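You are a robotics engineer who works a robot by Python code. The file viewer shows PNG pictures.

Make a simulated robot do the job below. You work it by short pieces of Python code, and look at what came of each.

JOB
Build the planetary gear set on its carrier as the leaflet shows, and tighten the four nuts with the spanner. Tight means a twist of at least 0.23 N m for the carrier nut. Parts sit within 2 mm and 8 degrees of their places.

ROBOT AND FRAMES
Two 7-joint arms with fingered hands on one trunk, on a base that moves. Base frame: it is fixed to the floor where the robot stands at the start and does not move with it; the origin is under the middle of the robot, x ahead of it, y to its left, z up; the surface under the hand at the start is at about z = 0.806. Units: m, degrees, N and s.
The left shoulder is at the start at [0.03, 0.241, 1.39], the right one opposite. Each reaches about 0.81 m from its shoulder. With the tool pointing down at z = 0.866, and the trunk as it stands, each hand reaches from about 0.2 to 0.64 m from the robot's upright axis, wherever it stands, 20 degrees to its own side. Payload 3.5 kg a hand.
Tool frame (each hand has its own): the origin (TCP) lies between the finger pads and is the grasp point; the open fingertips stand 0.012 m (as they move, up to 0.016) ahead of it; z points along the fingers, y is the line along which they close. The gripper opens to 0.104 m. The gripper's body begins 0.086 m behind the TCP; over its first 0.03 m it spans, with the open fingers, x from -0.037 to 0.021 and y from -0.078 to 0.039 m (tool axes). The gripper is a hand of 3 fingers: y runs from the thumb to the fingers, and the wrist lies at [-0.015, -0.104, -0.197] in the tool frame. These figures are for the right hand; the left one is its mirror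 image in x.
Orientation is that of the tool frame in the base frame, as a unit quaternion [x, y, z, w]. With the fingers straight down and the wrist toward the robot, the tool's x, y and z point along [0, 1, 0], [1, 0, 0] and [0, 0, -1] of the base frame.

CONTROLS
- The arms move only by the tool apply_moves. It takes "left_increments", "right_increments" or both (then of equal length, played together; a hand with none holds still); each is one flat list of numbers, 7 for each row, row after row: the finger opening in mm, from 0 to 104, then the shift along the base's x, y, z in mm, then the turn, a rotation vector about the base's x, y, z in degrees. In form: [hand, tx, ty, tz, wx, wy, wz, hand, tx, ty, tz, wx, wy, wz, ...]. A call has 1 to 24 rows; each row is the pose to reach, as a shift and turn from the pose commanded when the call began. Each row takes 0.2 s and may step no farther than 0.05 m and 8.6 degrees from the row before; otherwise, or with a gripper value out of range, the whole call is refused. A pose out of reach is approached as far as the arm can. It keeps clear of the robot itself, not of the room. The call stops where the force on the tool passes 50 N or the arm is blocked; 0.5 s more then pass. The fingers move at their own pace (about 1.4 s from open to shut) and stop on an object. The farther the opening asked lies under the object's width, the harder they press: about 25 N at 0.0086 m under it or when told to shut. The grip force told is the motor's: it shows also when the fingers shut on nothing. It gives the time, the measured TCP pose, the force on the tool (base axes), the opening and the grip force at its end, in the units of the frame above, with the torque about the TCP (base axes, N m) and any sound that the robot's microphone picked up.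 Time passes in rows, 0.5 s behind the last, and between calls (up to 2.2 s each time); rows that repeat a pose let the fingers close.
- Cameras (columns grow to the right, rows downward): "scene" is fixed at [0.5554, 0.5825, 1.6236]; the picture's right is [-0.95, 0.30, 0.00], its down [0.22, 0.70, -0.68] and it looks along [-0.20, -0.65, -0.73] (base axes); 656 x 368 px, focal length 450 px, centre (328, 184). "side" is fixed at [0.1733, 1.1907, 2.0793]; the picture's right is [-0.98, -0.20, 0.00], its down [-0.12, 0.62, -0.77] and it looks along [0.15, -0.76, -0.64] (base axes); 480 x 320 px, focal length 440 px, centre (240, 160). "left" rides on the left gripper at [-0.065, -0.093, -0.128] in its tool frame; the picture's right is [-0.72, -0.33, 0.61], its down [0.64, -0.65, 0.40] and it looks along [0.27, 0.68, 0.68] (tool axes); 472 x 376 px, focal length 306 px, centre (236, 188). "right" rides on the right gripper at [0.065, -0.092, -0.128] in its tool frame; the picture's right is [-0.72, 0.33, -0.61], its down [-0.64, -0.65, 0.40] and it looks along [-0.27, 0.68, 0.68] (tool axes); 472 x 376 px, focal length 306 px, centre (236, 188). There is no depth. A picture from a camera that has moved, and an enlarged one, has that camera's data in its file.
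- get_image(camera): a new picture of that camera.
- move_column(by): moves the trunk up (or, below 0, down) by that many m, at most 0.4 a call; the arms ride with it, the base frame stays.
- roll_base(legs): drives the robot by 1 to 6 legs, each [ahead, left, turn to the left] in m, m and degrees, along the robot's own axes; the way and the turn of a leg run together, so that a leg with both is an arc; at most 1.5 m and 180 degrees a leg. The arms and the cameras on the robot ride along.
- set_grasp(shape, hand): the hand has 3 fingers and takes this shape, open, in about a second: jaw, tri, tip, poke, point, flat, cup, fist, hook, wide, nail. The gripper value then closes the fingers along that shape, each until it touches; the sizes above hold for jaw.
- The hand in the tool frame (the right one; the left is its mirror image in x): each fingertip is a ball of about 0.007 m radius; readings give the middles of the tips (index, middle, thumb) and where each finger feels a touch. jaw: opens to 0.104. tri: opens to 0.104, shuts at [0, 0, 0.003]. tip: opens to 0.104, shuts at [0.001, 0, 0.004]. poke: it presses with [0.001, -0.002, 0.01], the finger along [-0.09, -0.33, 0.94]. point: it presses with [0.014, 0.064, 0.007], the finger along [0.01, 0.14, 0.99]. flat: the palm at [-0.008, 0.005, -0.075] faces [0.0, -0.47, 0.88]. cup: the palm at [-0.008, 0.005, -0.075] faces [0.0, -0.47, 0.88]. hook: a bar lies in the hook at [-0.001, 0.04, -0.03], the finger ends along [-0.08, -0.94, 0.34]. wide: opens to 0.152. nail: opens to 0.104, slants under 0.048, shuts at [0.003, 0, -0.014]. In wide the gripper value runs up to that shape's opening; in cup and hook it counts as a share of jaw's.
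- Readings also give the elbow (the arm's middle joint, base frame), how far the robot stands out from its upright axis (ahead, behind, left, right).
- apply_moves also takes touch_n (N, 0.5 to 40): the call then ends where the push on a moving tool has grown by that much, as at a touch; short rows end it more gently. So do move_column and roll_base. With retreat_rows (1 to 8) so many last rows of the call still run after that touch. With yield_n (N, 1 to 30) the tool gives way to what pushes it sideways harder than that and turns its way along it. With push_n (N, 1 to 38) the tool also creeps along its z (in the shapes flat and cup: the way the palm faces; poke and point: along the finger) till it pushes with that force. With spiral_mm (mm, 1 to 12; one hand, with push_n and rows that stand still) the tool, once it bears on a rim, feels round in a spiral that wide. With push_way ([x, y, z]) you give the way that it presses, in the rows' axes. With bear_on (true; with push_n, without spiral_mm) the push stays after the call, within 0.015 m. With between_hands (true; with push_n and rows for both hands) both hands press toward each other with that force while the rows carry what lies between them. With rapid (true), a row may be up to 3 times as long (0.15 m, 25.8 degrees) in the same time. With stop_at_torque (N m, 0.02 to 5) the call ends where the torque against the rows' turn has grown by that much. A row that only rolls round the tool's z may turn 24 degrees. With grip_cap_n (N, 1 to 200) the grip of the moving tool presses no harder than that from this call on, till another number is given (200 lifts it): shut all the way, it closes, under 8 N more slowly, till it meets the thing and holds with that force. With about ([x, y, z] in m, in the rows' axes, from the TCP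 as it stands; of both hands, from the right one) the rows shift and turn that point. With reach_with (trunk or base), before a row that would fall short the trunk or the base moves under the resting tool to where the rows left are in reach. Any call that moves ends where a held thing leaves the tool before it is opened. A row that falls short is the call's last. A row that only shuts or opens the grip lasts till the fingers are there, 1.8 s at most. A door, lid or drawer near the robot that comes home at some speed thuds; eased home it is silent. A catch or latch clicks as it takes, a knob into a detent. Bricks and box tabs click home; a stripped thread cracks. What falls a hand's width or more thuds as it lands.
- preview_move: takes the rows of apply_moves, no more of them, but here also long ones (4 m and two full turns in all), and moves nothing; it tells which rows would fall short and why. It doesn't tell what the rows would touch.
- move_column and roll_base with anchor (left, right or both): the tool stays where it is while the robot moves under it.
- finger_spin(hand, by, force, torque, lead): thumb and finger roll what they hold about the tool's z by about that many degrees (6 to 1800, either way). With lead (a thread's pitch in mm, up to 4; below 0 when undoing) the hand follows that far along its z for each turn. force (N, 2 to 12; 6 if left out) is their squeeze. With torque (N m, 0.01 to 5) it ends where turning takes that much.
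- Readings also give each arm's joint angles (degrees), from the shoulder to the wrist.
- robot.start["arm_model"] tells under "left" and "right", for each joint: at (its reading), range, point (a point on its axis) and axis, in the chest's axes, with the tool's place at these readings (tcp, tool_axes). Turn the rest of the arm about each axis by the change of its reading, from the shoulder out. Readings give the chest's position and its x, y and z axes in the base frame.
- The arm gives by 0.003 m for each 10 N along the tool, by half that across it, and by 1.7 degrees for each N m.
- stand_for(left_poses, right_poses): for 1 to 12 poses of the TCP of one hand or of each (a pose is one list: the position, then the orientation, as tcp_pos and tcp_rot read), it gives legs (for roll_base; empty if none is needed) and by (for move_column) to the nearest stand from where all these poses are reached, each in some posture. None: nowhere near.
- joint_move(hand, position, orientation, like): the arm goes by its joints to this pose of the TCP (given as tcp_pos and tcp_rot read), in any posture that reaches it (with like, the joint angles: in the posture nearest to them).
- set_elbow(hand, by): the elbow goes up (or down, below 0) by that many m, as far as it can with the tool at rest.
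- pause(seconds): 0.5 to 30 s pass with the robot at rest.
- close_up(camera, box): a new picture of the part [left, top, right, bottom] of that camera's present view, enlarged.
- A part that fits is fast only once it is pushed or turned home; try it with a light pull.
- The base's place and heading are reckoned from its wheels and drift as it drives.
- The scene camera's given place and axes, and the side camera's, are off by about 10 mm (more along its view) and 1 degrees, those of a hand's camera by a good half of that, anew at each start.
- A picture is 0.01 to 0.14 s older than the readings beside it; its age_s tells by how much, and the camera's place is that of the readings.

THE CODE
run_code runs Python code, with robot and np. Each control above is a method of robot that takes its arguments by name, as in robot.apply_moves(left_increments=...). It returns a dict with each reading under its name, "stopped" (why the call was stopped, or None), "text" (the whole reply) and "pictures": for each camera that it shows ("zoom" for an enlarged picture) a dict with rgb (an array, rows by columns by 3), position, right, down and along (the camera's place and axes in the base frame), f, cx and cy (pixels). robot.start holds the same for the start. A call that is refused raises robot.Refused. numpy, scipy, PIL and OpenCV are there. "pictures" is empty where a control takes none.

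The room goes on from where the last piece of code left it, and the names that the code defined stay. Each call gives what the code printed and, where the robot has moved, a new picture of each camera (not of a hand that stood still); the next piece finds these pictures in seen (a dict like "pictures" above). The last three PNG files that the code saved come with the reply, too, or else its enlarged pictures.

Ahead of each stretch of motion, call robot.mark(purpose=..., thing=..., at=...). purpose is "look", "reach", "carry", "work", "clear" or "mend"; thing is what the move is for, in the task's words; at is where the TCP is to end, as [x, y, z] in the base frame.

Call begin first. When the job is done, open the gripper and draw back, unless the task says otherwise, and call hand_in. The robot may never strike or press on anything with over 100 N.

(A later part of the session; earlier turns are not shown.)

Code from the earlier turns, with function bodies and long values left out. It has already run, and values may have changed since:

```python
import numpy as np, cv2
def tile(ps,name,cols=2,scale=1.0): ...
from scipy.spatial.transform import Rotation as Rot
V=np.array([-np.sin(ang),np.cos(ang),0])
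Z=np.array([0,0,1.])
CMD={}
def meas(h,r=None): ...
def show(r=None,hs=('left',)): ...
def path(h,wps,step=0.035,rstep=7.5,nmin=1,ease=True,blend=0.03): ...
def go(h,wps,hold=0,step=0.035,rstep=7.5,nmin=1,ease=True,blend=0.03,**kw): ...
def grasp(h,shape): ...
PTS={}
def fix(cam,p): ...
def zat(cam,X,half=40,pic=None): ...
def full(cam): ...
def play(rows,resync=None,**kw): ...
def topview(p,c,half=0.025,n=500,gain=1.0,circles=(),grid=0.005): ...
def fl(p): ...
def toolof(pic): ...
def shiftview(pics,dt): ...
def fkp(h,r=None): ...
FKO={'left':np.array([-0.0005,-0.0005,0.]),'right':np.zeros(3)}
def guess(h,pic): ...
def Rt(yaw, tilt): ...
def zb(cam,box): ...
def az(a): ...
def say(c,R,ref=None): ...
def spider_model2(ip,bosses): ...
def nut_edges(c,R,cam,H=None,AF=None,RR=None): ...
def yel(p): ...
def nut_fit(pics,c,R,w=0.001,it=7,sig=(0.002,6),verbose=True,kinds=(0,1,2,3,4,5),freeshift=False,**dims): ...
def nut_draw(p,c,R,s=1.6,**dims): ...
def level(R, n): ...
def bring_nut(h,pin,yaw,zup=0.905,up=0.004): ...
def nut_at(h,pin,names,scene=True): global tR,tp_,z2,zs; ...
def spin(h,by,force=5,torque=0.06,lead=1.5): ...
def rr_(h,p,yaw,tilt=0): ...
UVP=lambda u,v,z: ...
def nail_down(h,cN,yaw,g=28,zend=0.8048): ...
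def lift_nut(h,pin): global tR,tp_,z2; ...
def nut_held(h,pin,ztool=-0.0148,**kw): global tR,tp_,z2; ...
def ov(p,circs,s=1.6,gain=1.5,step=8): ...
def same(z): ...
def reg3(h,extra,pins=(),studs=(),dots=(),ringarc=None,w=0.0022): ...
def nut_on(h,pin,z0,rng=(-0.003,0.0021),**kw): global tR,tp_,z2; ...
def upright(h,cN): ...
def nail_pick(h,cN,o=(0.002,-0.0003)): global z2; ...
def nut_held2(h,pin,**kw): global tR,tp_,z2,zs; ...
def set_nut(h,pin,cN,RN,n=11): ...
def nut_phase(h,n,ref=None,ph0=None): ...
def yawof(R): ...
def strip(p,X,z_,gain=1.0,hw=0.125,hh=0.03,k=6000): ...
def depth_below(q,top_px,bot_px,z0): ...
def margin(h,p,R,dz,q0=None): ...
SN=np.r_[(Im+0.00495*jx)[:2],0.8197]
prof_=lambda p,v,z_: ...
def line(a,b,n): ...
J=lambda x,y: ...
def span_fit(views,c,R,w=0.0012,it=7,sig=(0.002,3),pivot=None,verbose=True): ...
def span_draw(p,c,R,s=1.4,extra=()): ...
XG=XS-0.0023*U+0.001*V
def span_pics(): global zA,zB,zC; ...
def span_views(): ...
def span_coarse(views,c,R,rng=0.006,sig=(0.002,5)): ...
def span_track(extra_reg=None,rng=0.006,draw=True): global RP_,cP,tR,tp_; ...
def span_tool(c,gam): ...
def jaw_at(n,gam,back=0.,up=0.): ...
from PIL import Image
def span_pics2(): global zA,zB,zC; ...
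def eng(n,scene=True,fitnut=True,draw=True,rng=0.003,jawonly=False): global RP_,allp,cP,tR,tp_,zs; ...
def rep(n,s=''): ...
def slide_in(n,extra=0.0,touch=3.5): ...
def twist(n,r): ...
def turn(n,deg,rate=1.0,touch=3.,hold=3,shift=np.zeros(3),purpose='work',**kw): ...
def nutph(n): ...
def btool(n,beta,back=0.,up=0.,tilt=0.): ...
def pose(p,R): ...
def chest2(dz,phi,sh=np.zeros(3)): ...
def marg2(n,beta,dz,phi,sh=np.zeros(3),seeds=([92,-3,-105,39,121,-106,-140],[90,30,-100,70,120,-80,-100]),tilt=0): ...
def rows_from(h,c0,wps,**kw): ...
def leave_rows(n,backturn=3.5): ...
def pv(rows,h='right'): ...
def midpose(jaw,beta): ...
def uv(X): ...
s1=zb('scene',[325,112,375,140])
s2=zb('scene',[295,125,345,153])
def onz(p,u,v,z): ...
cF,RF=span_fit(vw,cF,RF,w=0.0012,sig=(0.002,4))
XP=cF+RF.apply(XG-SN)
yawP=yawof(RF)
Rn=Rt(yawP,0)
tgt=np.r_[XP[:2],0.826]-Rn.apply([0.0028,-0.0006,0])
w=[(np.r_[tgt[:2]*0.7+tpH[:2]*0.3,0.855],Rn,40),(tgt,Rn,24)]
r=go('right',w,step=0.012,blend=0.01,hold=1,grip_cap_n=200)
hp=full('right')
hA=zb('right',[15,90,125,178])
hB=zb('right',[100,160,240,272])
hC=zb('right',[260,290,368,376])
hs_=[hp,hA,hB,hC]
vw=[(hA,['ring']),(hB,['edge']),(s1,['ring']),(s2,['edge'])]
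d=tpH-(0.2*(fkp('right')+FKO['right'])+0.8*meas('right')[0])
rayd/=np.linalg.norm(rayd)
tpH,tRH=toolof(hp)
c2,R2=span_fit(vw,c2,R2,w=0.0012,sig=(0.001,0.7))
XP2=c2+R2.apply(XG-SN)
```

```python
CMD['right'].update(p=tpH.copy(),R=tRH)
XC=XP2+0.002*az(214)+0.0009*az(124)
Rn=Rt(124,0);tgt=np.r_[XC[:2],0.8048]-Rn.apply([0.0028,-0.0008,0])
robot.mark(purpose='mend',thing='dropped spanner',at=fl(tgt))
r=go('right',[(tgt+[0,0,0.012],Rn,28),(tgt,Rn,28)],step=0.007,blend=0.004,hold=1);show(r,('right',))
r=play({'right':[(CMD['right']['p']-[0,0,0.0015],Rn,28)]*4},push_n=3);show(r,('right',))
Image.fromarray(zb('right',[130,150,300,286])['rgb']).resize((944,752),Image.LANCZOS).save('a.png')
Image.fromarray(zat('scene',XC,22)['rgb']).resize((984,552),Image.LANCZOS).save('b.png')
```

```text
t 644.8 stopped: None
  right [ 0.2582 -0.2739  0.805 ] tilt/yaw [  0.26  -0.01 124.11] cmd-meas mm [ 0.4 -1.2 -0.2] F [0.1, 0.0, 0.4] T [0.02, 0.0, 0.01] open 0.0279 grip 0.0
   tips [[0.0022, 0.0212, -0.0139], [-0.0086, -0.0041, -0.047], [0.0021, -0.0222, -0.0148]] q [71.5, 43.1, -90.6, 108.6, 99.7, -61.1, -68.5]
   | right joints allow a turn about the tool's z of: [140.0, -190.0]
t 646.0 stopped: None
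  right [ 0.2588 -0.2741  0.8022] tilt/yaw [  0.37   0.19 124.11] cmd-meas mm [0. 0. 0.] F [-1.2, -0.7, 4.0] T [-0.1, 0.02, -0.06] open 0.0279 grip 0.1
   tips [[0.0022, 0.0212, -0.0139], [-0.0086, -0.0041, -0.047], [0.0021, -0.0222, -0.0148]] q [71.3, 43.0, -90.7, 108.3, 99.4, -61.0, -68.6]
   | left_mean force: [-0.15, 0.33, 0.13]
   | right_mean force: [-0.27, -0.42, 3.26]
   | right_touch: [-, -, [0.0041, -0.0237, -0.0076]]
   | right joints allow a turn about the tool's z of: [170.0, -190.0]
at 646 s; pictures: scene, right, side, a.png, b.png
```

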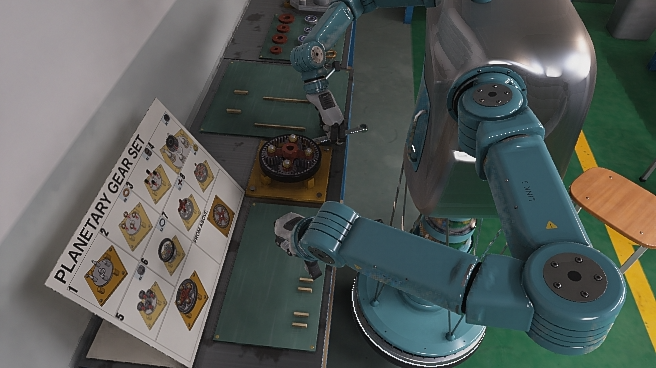

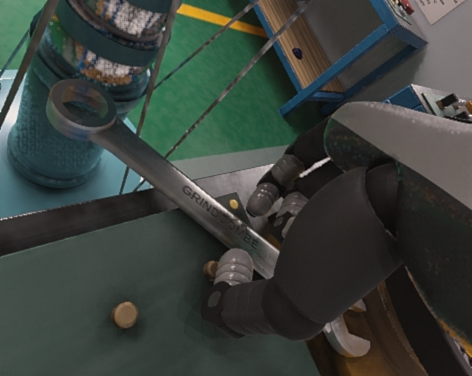

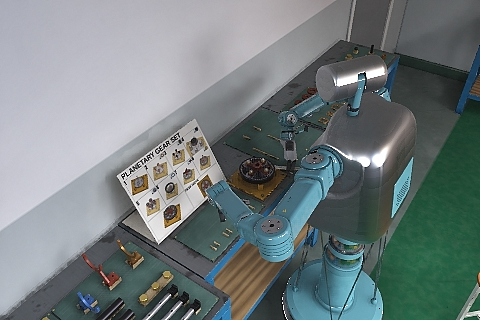

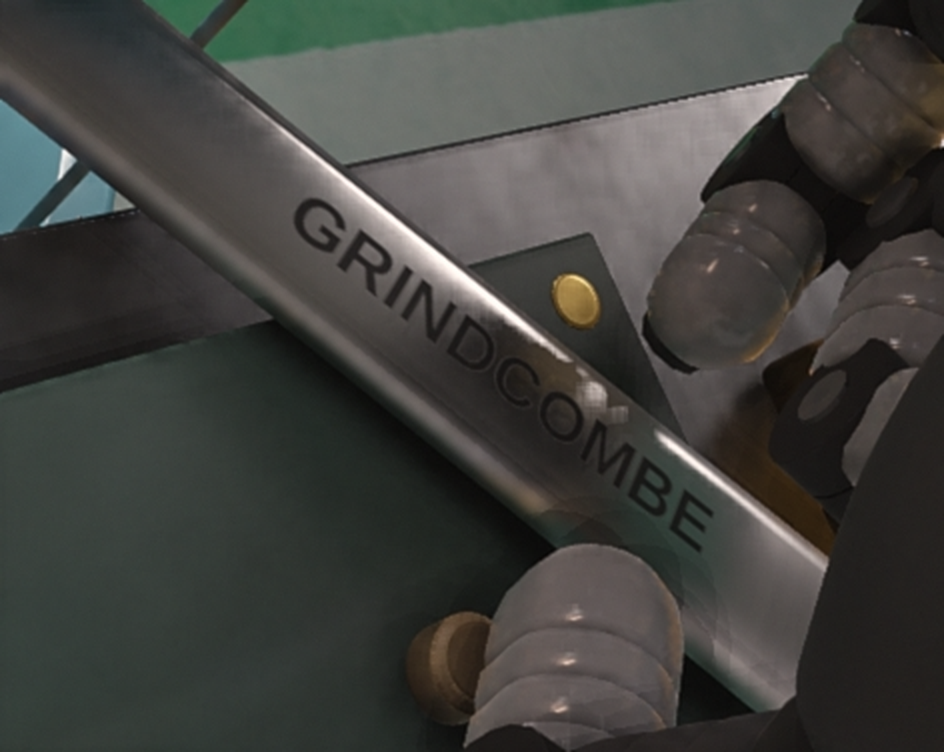

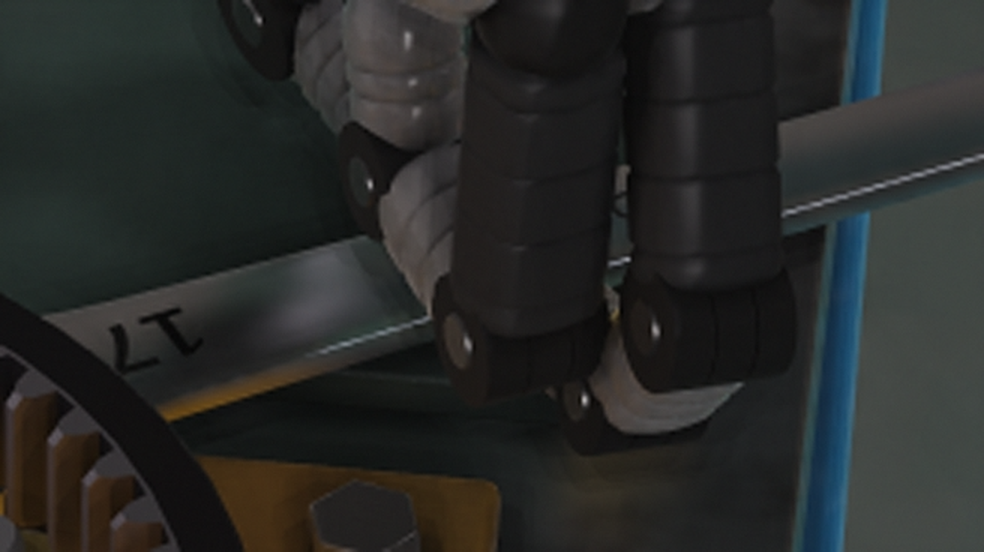

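```python
p=CMD['right']['p']+Rn.apply([-0.002,0.0003,0])+[0,0,0.001]
r=play({'right':[(p,Rn,21)]*2});show(r,('right',))
r=play({'right':[(p-[0,0,0.003],Rn,21)]*4},push_n=3);show(r,('right',))
Image.fromarray(zb('right',[130,150,300,286])['rgb']).resize((944,752),Image.LANCZOS).save('a.png')
```

```text
t 646.8 stopped: None
  right [ 0.2595 -0.2733  0.8032] tilt/yaw [  0.26  -0.01 124.11] cmd-meas mm [ 1.2 -0.2  0. ] F [-0.2, 0.1, 1.3] T [-0.01, 0.01, 0.03] open 0.019 grip 0.1
   tips [[0.0032, 0.0128, -0.0156], [-0.009, -0.0042, -0.0488], [0.0032, -0.0148, -0.0167]] q [71.3, 42.7, -90.6, 108.0, 99.6, -61.0, -68.7]
   | right_touch: [[0.007, 0.0092, -0.0097], -, [-0.0014, -0.007, -0.0095]]
   | right joints allow a turn about the tool's z of: [170.0, -190.0]
t 647.8 stopped: None
  right [ 0.2609 -0.2738  0.7998] tilt/yaw [  0.31   0.09 124.23] cmd-meas mm [0. 0. 0.] F [2.3, 1.3, 2.4] T [-0.04, 0.05, 0.04] open 0.022 grip 0.1
   tips [[0.0016, 0.0185, -0.0144], [-0.0092, -0.0043, -0.0471], [0.0019, -0.0175, -0.0157]] q [70.9, 42.4, -90.7, 107.5, 99.3, -60.9, -69.0]
   | left_mean force: [0.33, 0.06, -0.24]
   | right_mean force: [1.76, 0.94, 2.79]
   | right_touch: [[0.0067, 0.0138, -0.0075], -, [0.0059, -0.0251, -0.0108]]
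   | right joints allow a turn about the tool's z of: [170.0, -190.0]
at 648 s; pictures: scene, right, side, a.png
```

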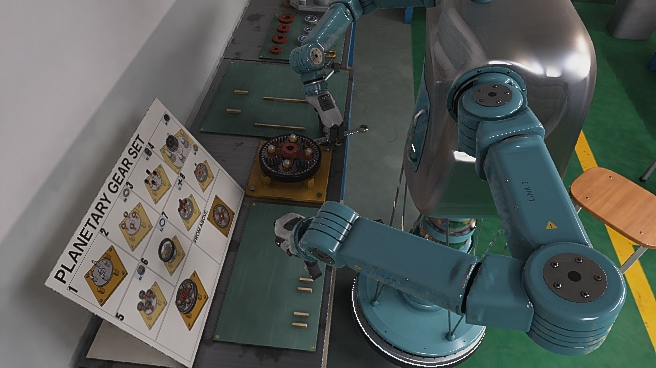

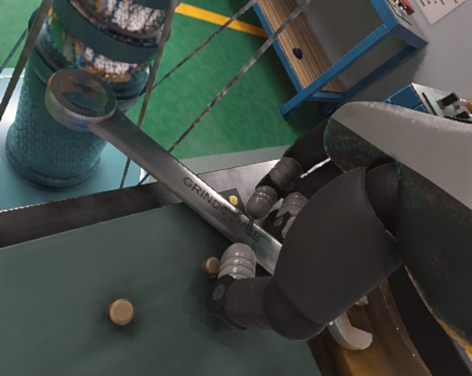

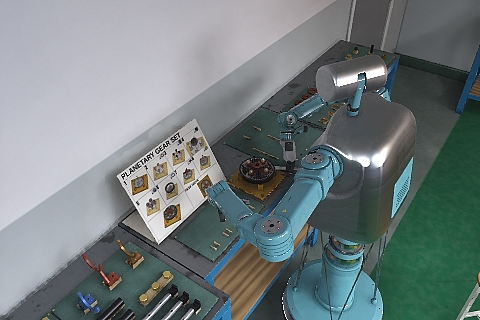

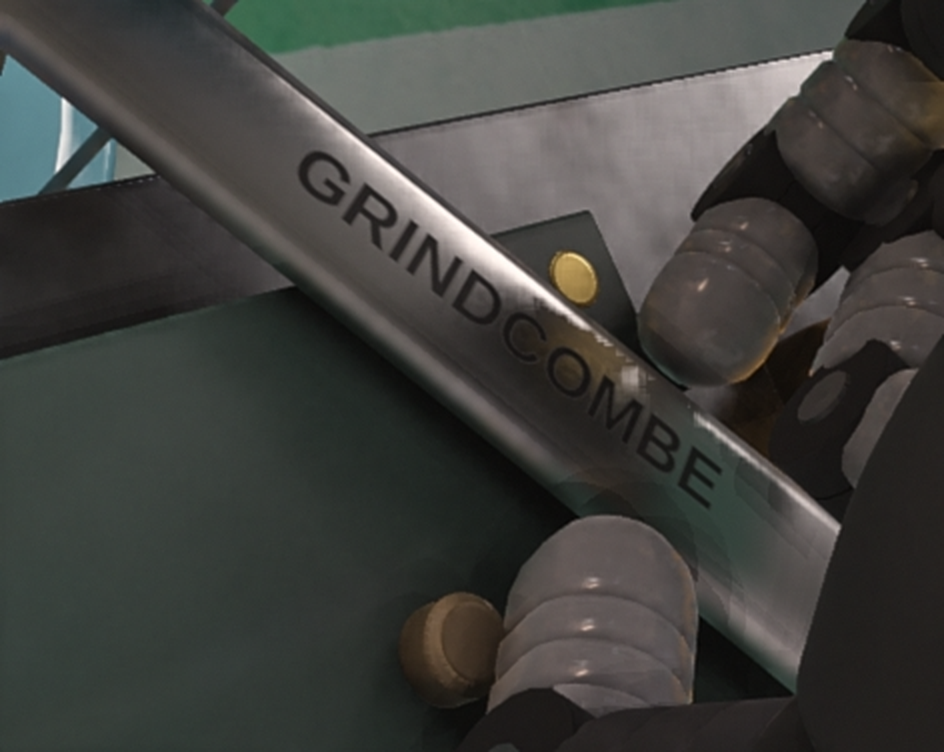

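```python
r=play({'right':[(CMD['right']['p'],Rn,0)]*2},push_n=3,grip_cap_n=5);show(r,('right',))
Image.fromarray(zb('right',[130,150,300,286])['rgb']).resize((944,752),Image.LANCZOS).save('a.png')
Image.fromarray(zb('scene',[280,100,390,162])['rgb']).resize((1312,736),Image.LANCZOS).save('b.png')
```

```text
t 648.7 stopped: None
  right [ 0.2609 -0.2733  0.8001] tilt/yaw [  0.41   0.03 124.23] cmd-meas mm [0. 0. 0.] F [1.2, 0.7, 1.8] T [0.01, 0.07, 0.0] open 0.0143 grip 4.8
   tips [[0.0028, 0.0143, -0.0137], [-0.009, -0.0042, -0.0496], [0.003, -0.0144, -0.0164]] q [70.9, 42.5, -90.7, 107.5, 99.3, -60.9, -69.0]
   | left_mean force: [0.12, 0.07, 0.21]
   | right_mean force: [1.99, 1.08, 2.3]
   | right_touch: [[0.0036, 0.0113, -0.011], -, [0.0034, -0.0129, -0.012]]
   | right joints allow a turn about the tool's z of: [170.0, -190.0]
at 649 s; pictures: scene, right, side, a.png, b.png
```

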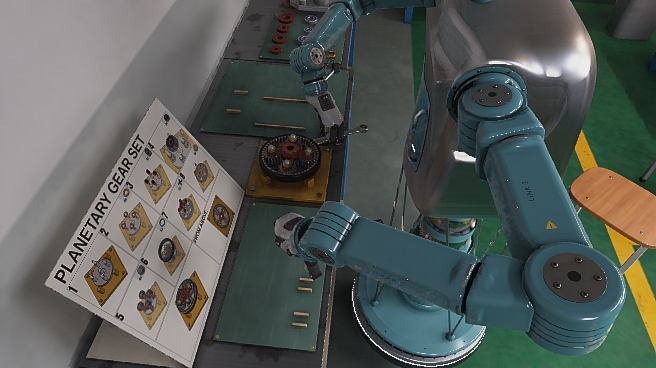

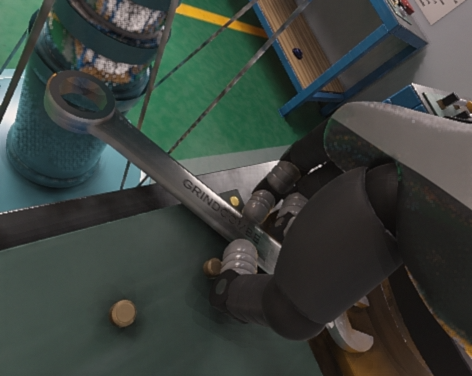

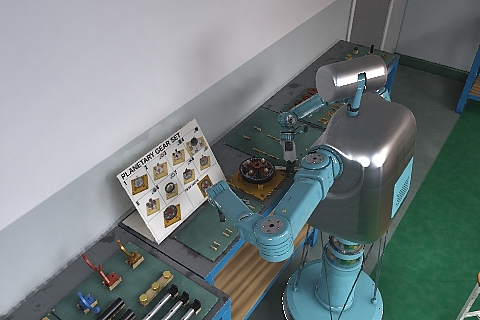

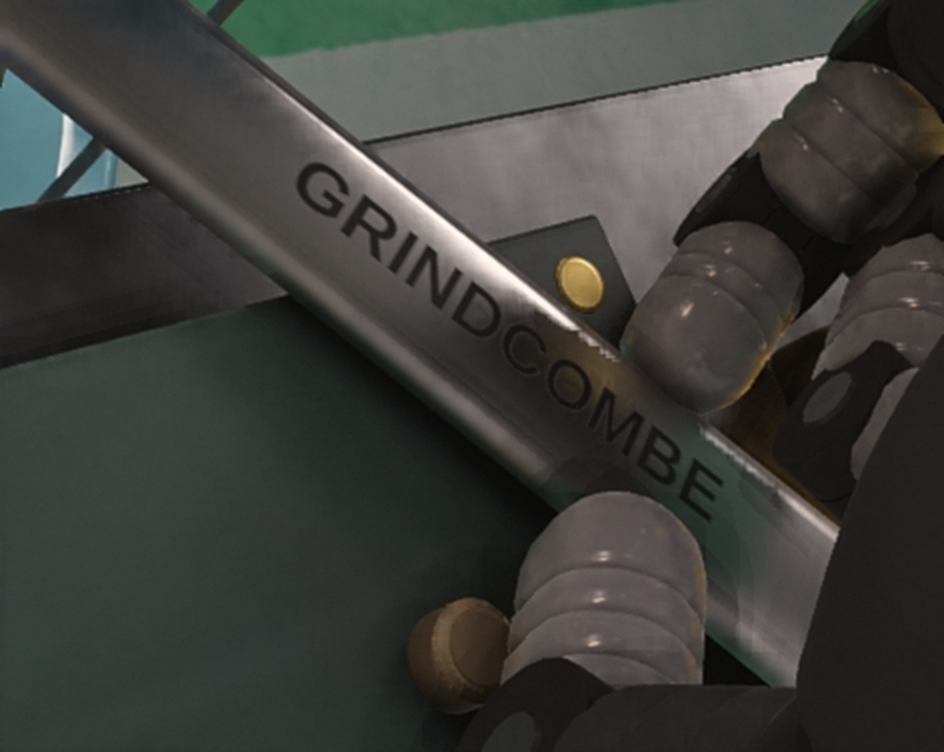

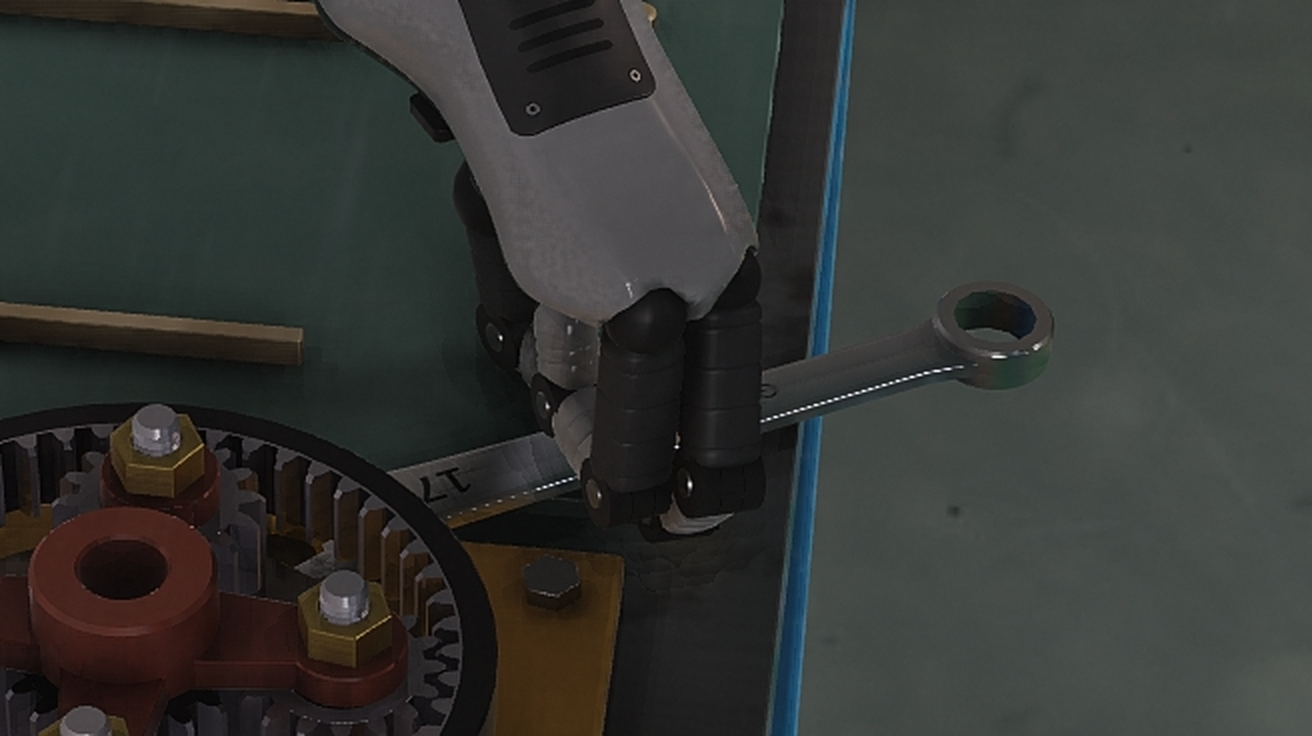

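```python
p=CMD['right']['p']
r=play({'right':[(p+[0,0,d],Rn,0) for d in(0.002,0.005,0.008,0.008,0.008,0.008)]});show(r,('right',))
Image.fromarray(zb('right',[130,150,300,286])['rgb']).resize((944,752),Image.LANCZOS).save('a.png')
Image.fromarray(zb('scene',[280,100,390,162])['rgb']).resize((1312,736),Image.LANCZOS).save('b.png')
```

```text
t 650.1 stopped: None
  right [ 0.2593 -0.274   0.8053] tilt/yaw [  0.36  -0.07 124.11] cmd-meas mm [1.6 0.7 2.8] F [-0.4, 0.7, -1.9] T [0.03, -0.01, -0.03] open 0.0117 grip 2.8
   tips [[0.0024, 0.013, -0.0131], [-0.0088, -0.0032, -0.0551], [0.0028, -0.0158, -0.015]] q [71.3, 42.9, -90.3, 108.4, 99.6, -61.3, -68.4]
   | left_mean force: [-0.04, -0.09, 0.27]
   | right_mean force: [-0.21, -0.14, -1.4]
   | right_touch: [[0.0016, 0.0081, -0.0092], -, [0.0013, -0.0098, -0.0082]]
   | right joints allow a turn about the tool's z of: [140.0, -190.0]
at 650 s; pictures: scene, right, side, a.png, b.png
```

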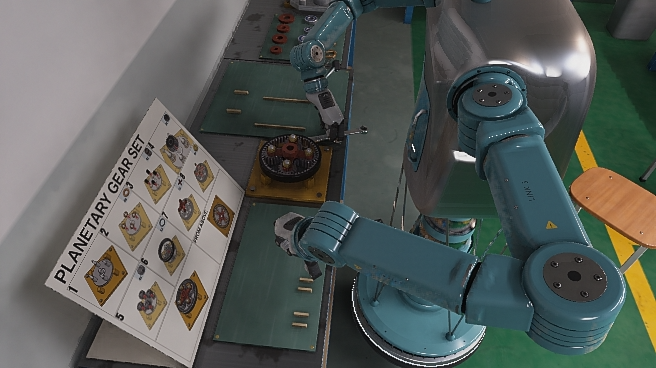

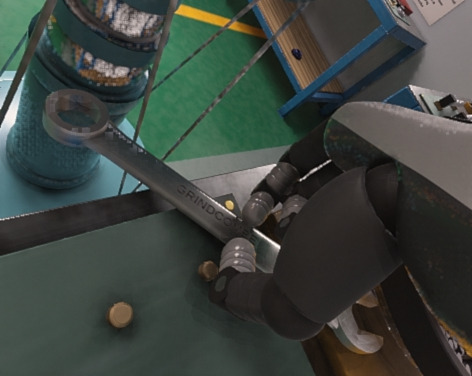

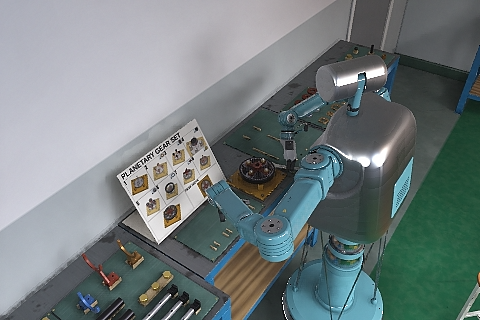

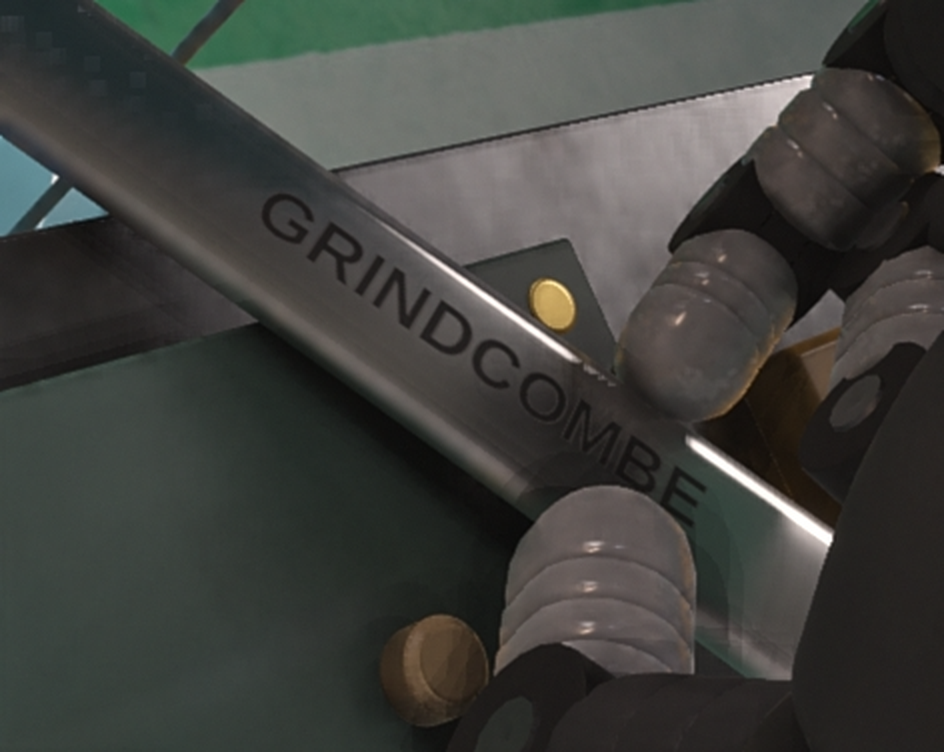

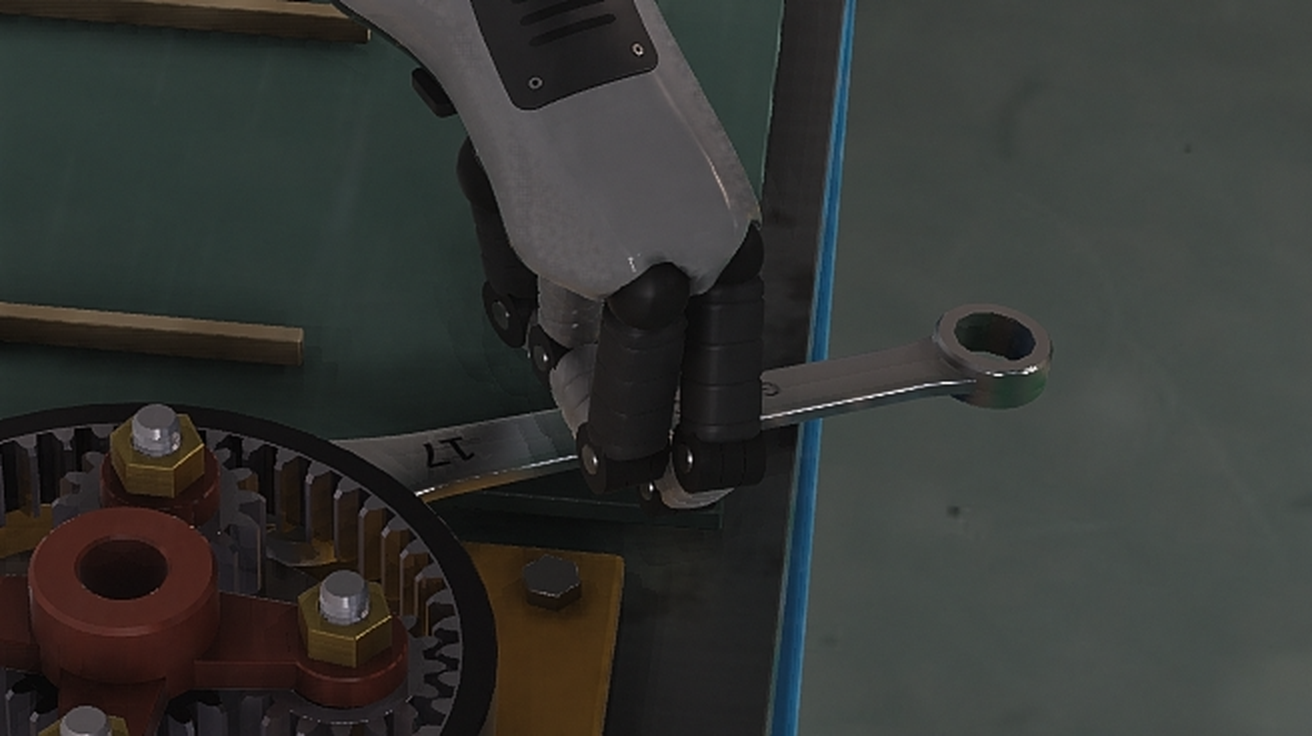

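```python
def span_free(c,R,boxes,scene_boxes,rng=0.005,sig=(0.003,6),draw=True):
    global hp,hs_,tpH,tRH
    hp=full('right');hs_=[hp]+[zb('right',b) for b,_ in boxes]
    for e in hs_[1:]:
        for k in('position','right','down','along'): e[k]=hp[k]
    shiftview(hs_,guess('right',hp)-toolof(hp)[0]);tpH,tRH=toolof(hp)
    vw=[(z,parts) for z,(b,parts) in zip(hs_[1:],boxes)]+[(zb('scene',b),parts) for b,parts in scene_boxes]
    c,R=span_coarse(vw,c,R,rng=rng,sig=sig);c,R=span_fit(vw,c,R,w=0.0012,sig=sig);say(c,R,cF)
    if draw: tile([span_draw(z,c,R,1.0) for z,_ in vw],'a.png',cols=3)
    return c,R
Rg=Rot.from_rotvec(az(124)*np.radians(-4.5))*R2;cg=XP2+[0,0,0.003]-Rg.apply(XG-SN)
c3,R3=span_free(cg,Rg,[([20,70,130,158],['ring']),([100,140,240,252],['edge']),([300,290,408,376],['head'])],[([325,112,375,140],['ring'])])
for s in(0,60,86,100,110,117,130,150,186): print(s,uv(c3+R3.apply(s*1e-3*V-0.0054*Z)))
print('in tool',(tRH.inv().apply(c3+R3.apply(XG-SN)-tpH)*1e3).round(1))
```

```text
inliers [(37, 50), (11, 11), (16, 17), (15, 21)]
c [ 0.3398 -0.259   0.8299] off u,v -2.23 -1.08 tilt [-5.8  -6.08] yaw 123.69
0 [ 0.409  -0.0596  0.8246]
60 [ 0.3595 -0.0923  0.816 ]
86 [ 0.338  -0.1065  0.8123]
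100 [ 0.3264 -0.1141  0.8103]
110 [ 0.3181 -0.1196  0.8088]
117 [ 0.3124 -0.1234  0.8078]
130 [ 0.3016 -0.1305  0.806 ]
150 [ 0.2851 -0.1414  0.8031]
186 [ 0.2554 -0.161   0.798 ]
in tool [ 2.5 -0.9 -8.4]
at 650 s; pictures: a.png
```

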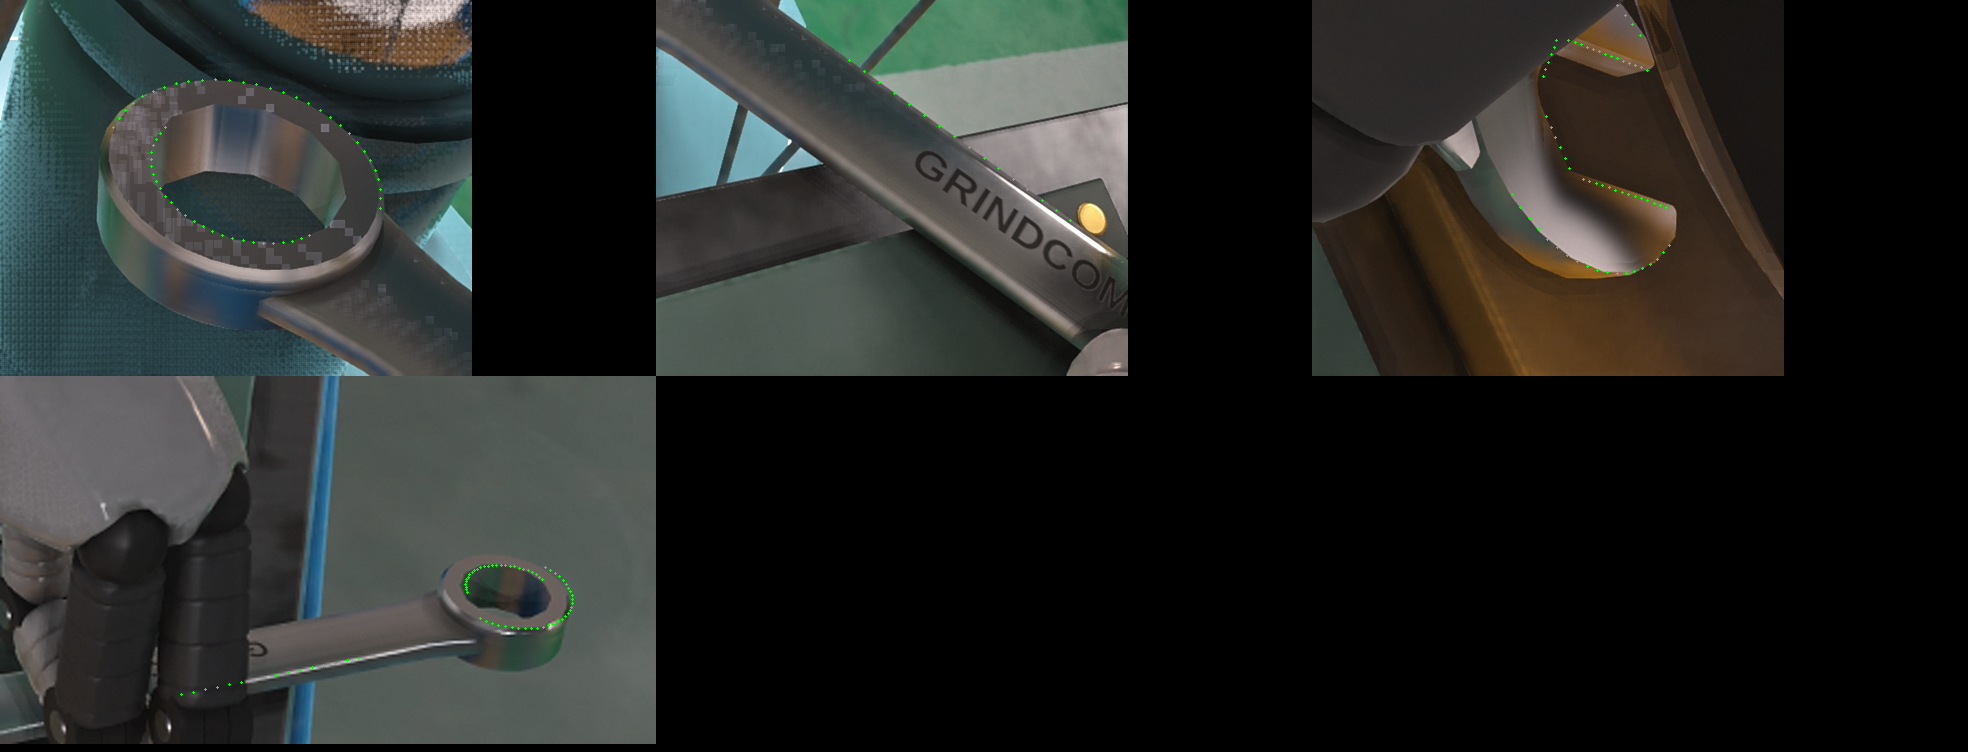

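```python
p=CMD['right']['p'].copy();dz=0.8012-tpH[2]
r=play({'right':[(p+[0,0,dz*f],Rn,0) for f in(0.4,0.8,1,1)]});show(r,('right',))
p=CMD['right']['p'].copy()
r=play({'right':[(p,Rn,20)]});show(r,('right',))
XO=XP2+0.066*az(214)
robot.mark(purpose='mend',thing='dropped spanner',at=fl(XO))
r=go('right',[(p+[0,0,0.016],Rn,20),(np.r_[XO[:2],0.845],Rn,40)],step=0.016,blend=0.008,grip_cap_n=200)
grasp('right','tri');show(hs=('right',))
```

```text
t 651.0 stopped: None
  right [ 0.2597 -0.2748  0.8023] tilt/yaw [  0.26  -0.01 124.11] cmd-meas mm [1.2 1.5 1.2] F [-0.8, -0.2, 0.0] T [-0.04, -0.01, 0.02] open 0.0117 grip 2.6
   tips [[0.0024, 0.013, -0.0131], [-0.0088, -0.0032, -0.0551], [0.0028, -0.0158, -0.015]] q [70.9, 42.7, -90.4, 107.8, 99.4, -61.1, -68.9]
   | right_touch: [[0.0001, 0.008, -0.0108], -, [0.0011, -0.0092, -0.0088]]
   | right joints allow a turn about the tool's z of: [170.0, -190.0]
t 652.0 stopped: None
  right [ 0.2597 -0.2748  0.8025] tilt/yaw [  0.31   0.09 124.11] cmd-meas mm [1.2 1.5 1. ] F [0.9, 0.0, 0.7] T [0.0, 0.02, 0.01] open 0.0195 grip 0.0
   tips [[0.0034, 0.0177, -0.0135], [-0.0087, -0.002, -0.0517], [0.0022, -0.0182, -0.0151]] q [70.9, 42.7, -90.4, 107.9, 99.4, -61.1, -68.8]
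   | left_mean force: [-0.06, -0.2, -0.14]
   | right_mean force: [0.32, 0.07, 0.14]
   | right_touch: [-, -, [0.0068, -0.0244, -0.0091]]
   | right joints allow a turn about the tool's z of: [170.0, -190.0]
t 654.8 stopped: None
  right [ 0.1926 -0.2889  0.8422] tilt/yaw [  0.21   0.14 124.11] cmd-meas mm [0.5 0.4 2.8] F [-0.6, -0.1, 0.0] T [0.03, 0.03, -0.02] open 0.0983 grip 0.0
   tips [[0.008, 0.0583, 0.0031], [-0.0091, 0.0548, 0.0044], [0.001, -0.0575, 0.002]] q [71.7, 56.2, -89.0, 125.9, 98.1, -61.9, -63.5]
at 655 s; pictures: scene, right, side
```

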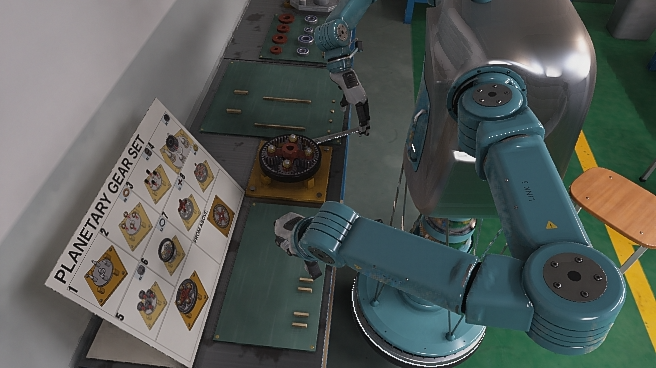

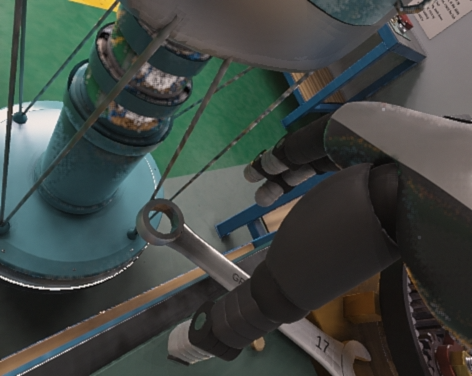

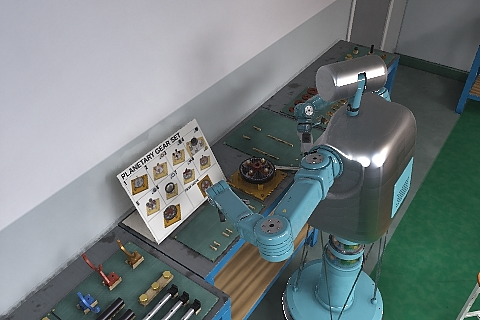

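```python
c4,R4=span_free(c2,R2,[([120,185,220,265],['ring']),([165,205,265,285],['edge']),([300,305,390,376],['jaw','head'])],[([325,112,375,140],['ring'])],sig=(0.003,3))
print(tpH,meas('right')[0])
for s in(0,60,86,100,117,130,140,150,160,186): print(s,uv(c4+R4.apply(s*1e-3*V-0.0033*Z)))
zz=zb('right',[110,175,280,310]);
for k in('position','right','down','along'): zz[k]=hp[k]
Xc=c4+R4.apply(0.150*V-0.0012*Z)
Image.fromarray(topview(zz,Xc,half=0.05,n=800,gain=1.5,circles=[(c4+R4.apply(s*V-0.0012*Z),0.0085) for s in(0.12,0.14,0.15,0.16,0.186)])).save('b.png')
```

```text
inliers [(33, 49), (0, 0), (26, 32), (7, 15)]
c [ 0.3414 -0.2574  0.8162] off u,v -1.35 1.06 tilt [-1.47 -3.88] yaw 123.29
[ 0.1925 -0.2881  0.8429] [ 0.1926 -0.2889  0.8422]
0 [ 0.4094 -0.0578  0.8129]
60 [ 0.3593 -0.0906  0.8094]
86 [ 0.3376 -0.1048  0.8079]
100 [ 0.3259 -0.1124  0.8071]
117 [ 0.3117 -0.1217  0.8061]
130 [ 0.3008 -0.1288  0.8053]
140 [ 0.2924 -0.1343  0.8047]
150 [ 0.2841 -0.1397  0.8042]
160 [ 0.2757 -0.1452  0.8036]
186 [ 0.254  -0.1594  0.802 ]
at 655 s; pictures: a.png, b.png
```

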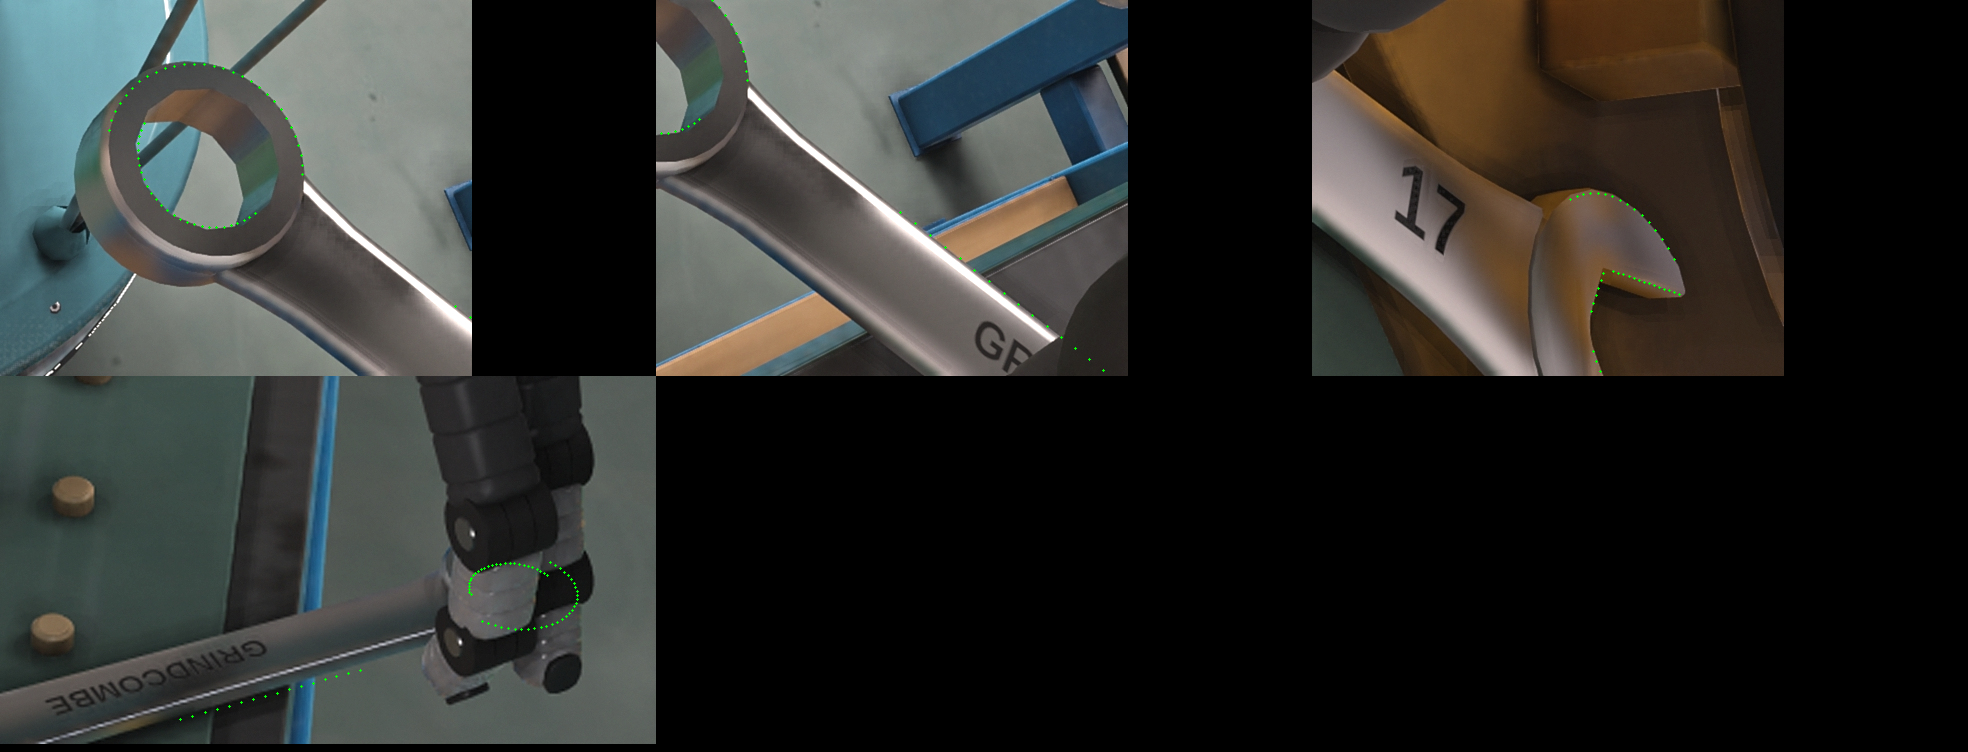

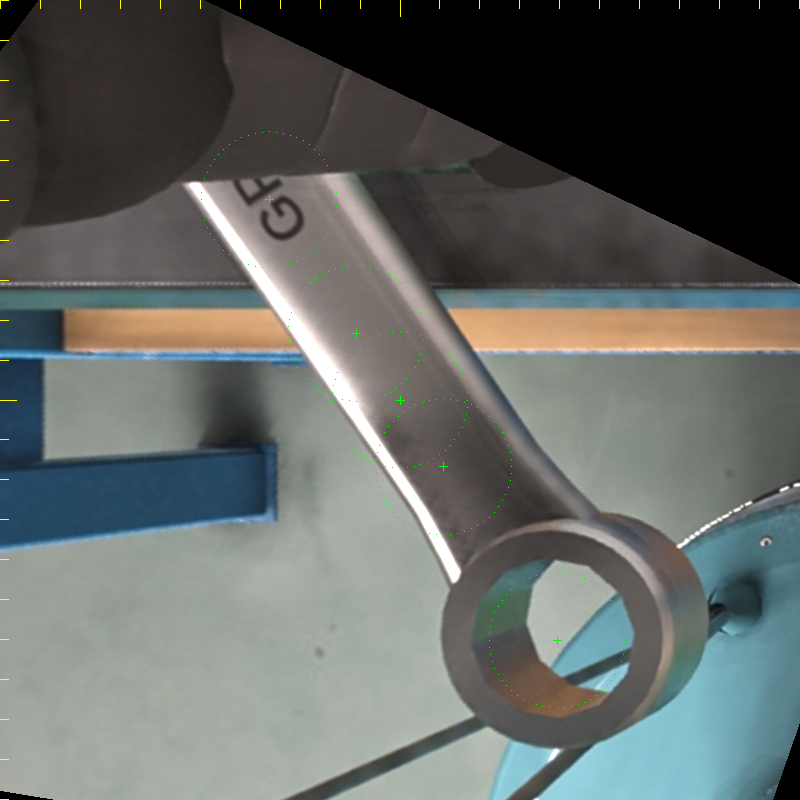

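```python
c4,R4=span_free(c2,R2,[([120,185,220,265],['ring']),([165,205,265,285],['edge']),([300,305,390,376],['jaw','head'])],[([310,120,360,148],['edge'])],sig=(0.001,1))
for s in(0,60,86,100,117,130,140,150,160,186): print(s,uv(c4+R4.apply(s*1e-3*V-0.0033*Z)))
print('earlier',[uv(c2+R2.apply(s*1e-3*V-0.0033*Z)) for s in(0,150)],[uv(cF+RF.apply(s*1e-3*V-0.0033*Z)) for s in(0,150)])
for k in('position','right','down','along'): zz[k]=hp[k]
Xc=c4+R4.apply(0.150*V-0.0012*Z)
Image.fromarray(topview(zz,Xc,half=0.05,n=800,gain=1.5,circles=[(c4+R4.apply(s*V-0.0012*Z),0.0085) for s in(0.12,0.14,0.15,0.16,0.186)])).save('b.png')
```

```text
inliers [(39, 51), (0, 8), (23, 26), (10, 15)]
c [ 0.3409 -0.2578  0.8166] off u,v -1.73 0.53 tilt [-1.86 -1.03] yaw 123.94
0 [ 0.4091 -0.0585  0.8133]
60 [ 0.3593 -0.092   0.8111]
86 [ 0.3378 -0.1065  0.8101]
100 [ 0.3262 -0.1143  0.8096]
117 [ 0.3121 -0.1238  0.809 ]
130 [ 0.3013 -0.1311  0.8085]
140 [ 0.293  -0.1367  0.8081]
150 [ 0.2847 -0.1422  0.8078]
160 [ 0.2764 -0.1478  0.8074]
186 [ 0.2549 -0.1623  0.8064]
earlier [array([ 0.4112, -0.0602,  0.812 ]), array([ 0.2866, -0.1435,  0.8066])] [array([ 0.4108, -0.059 ,  0.8131]), array([ 0.2866, -0.1428,  0.8071])]
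at 655 s; pictures: a.png, b.png
```

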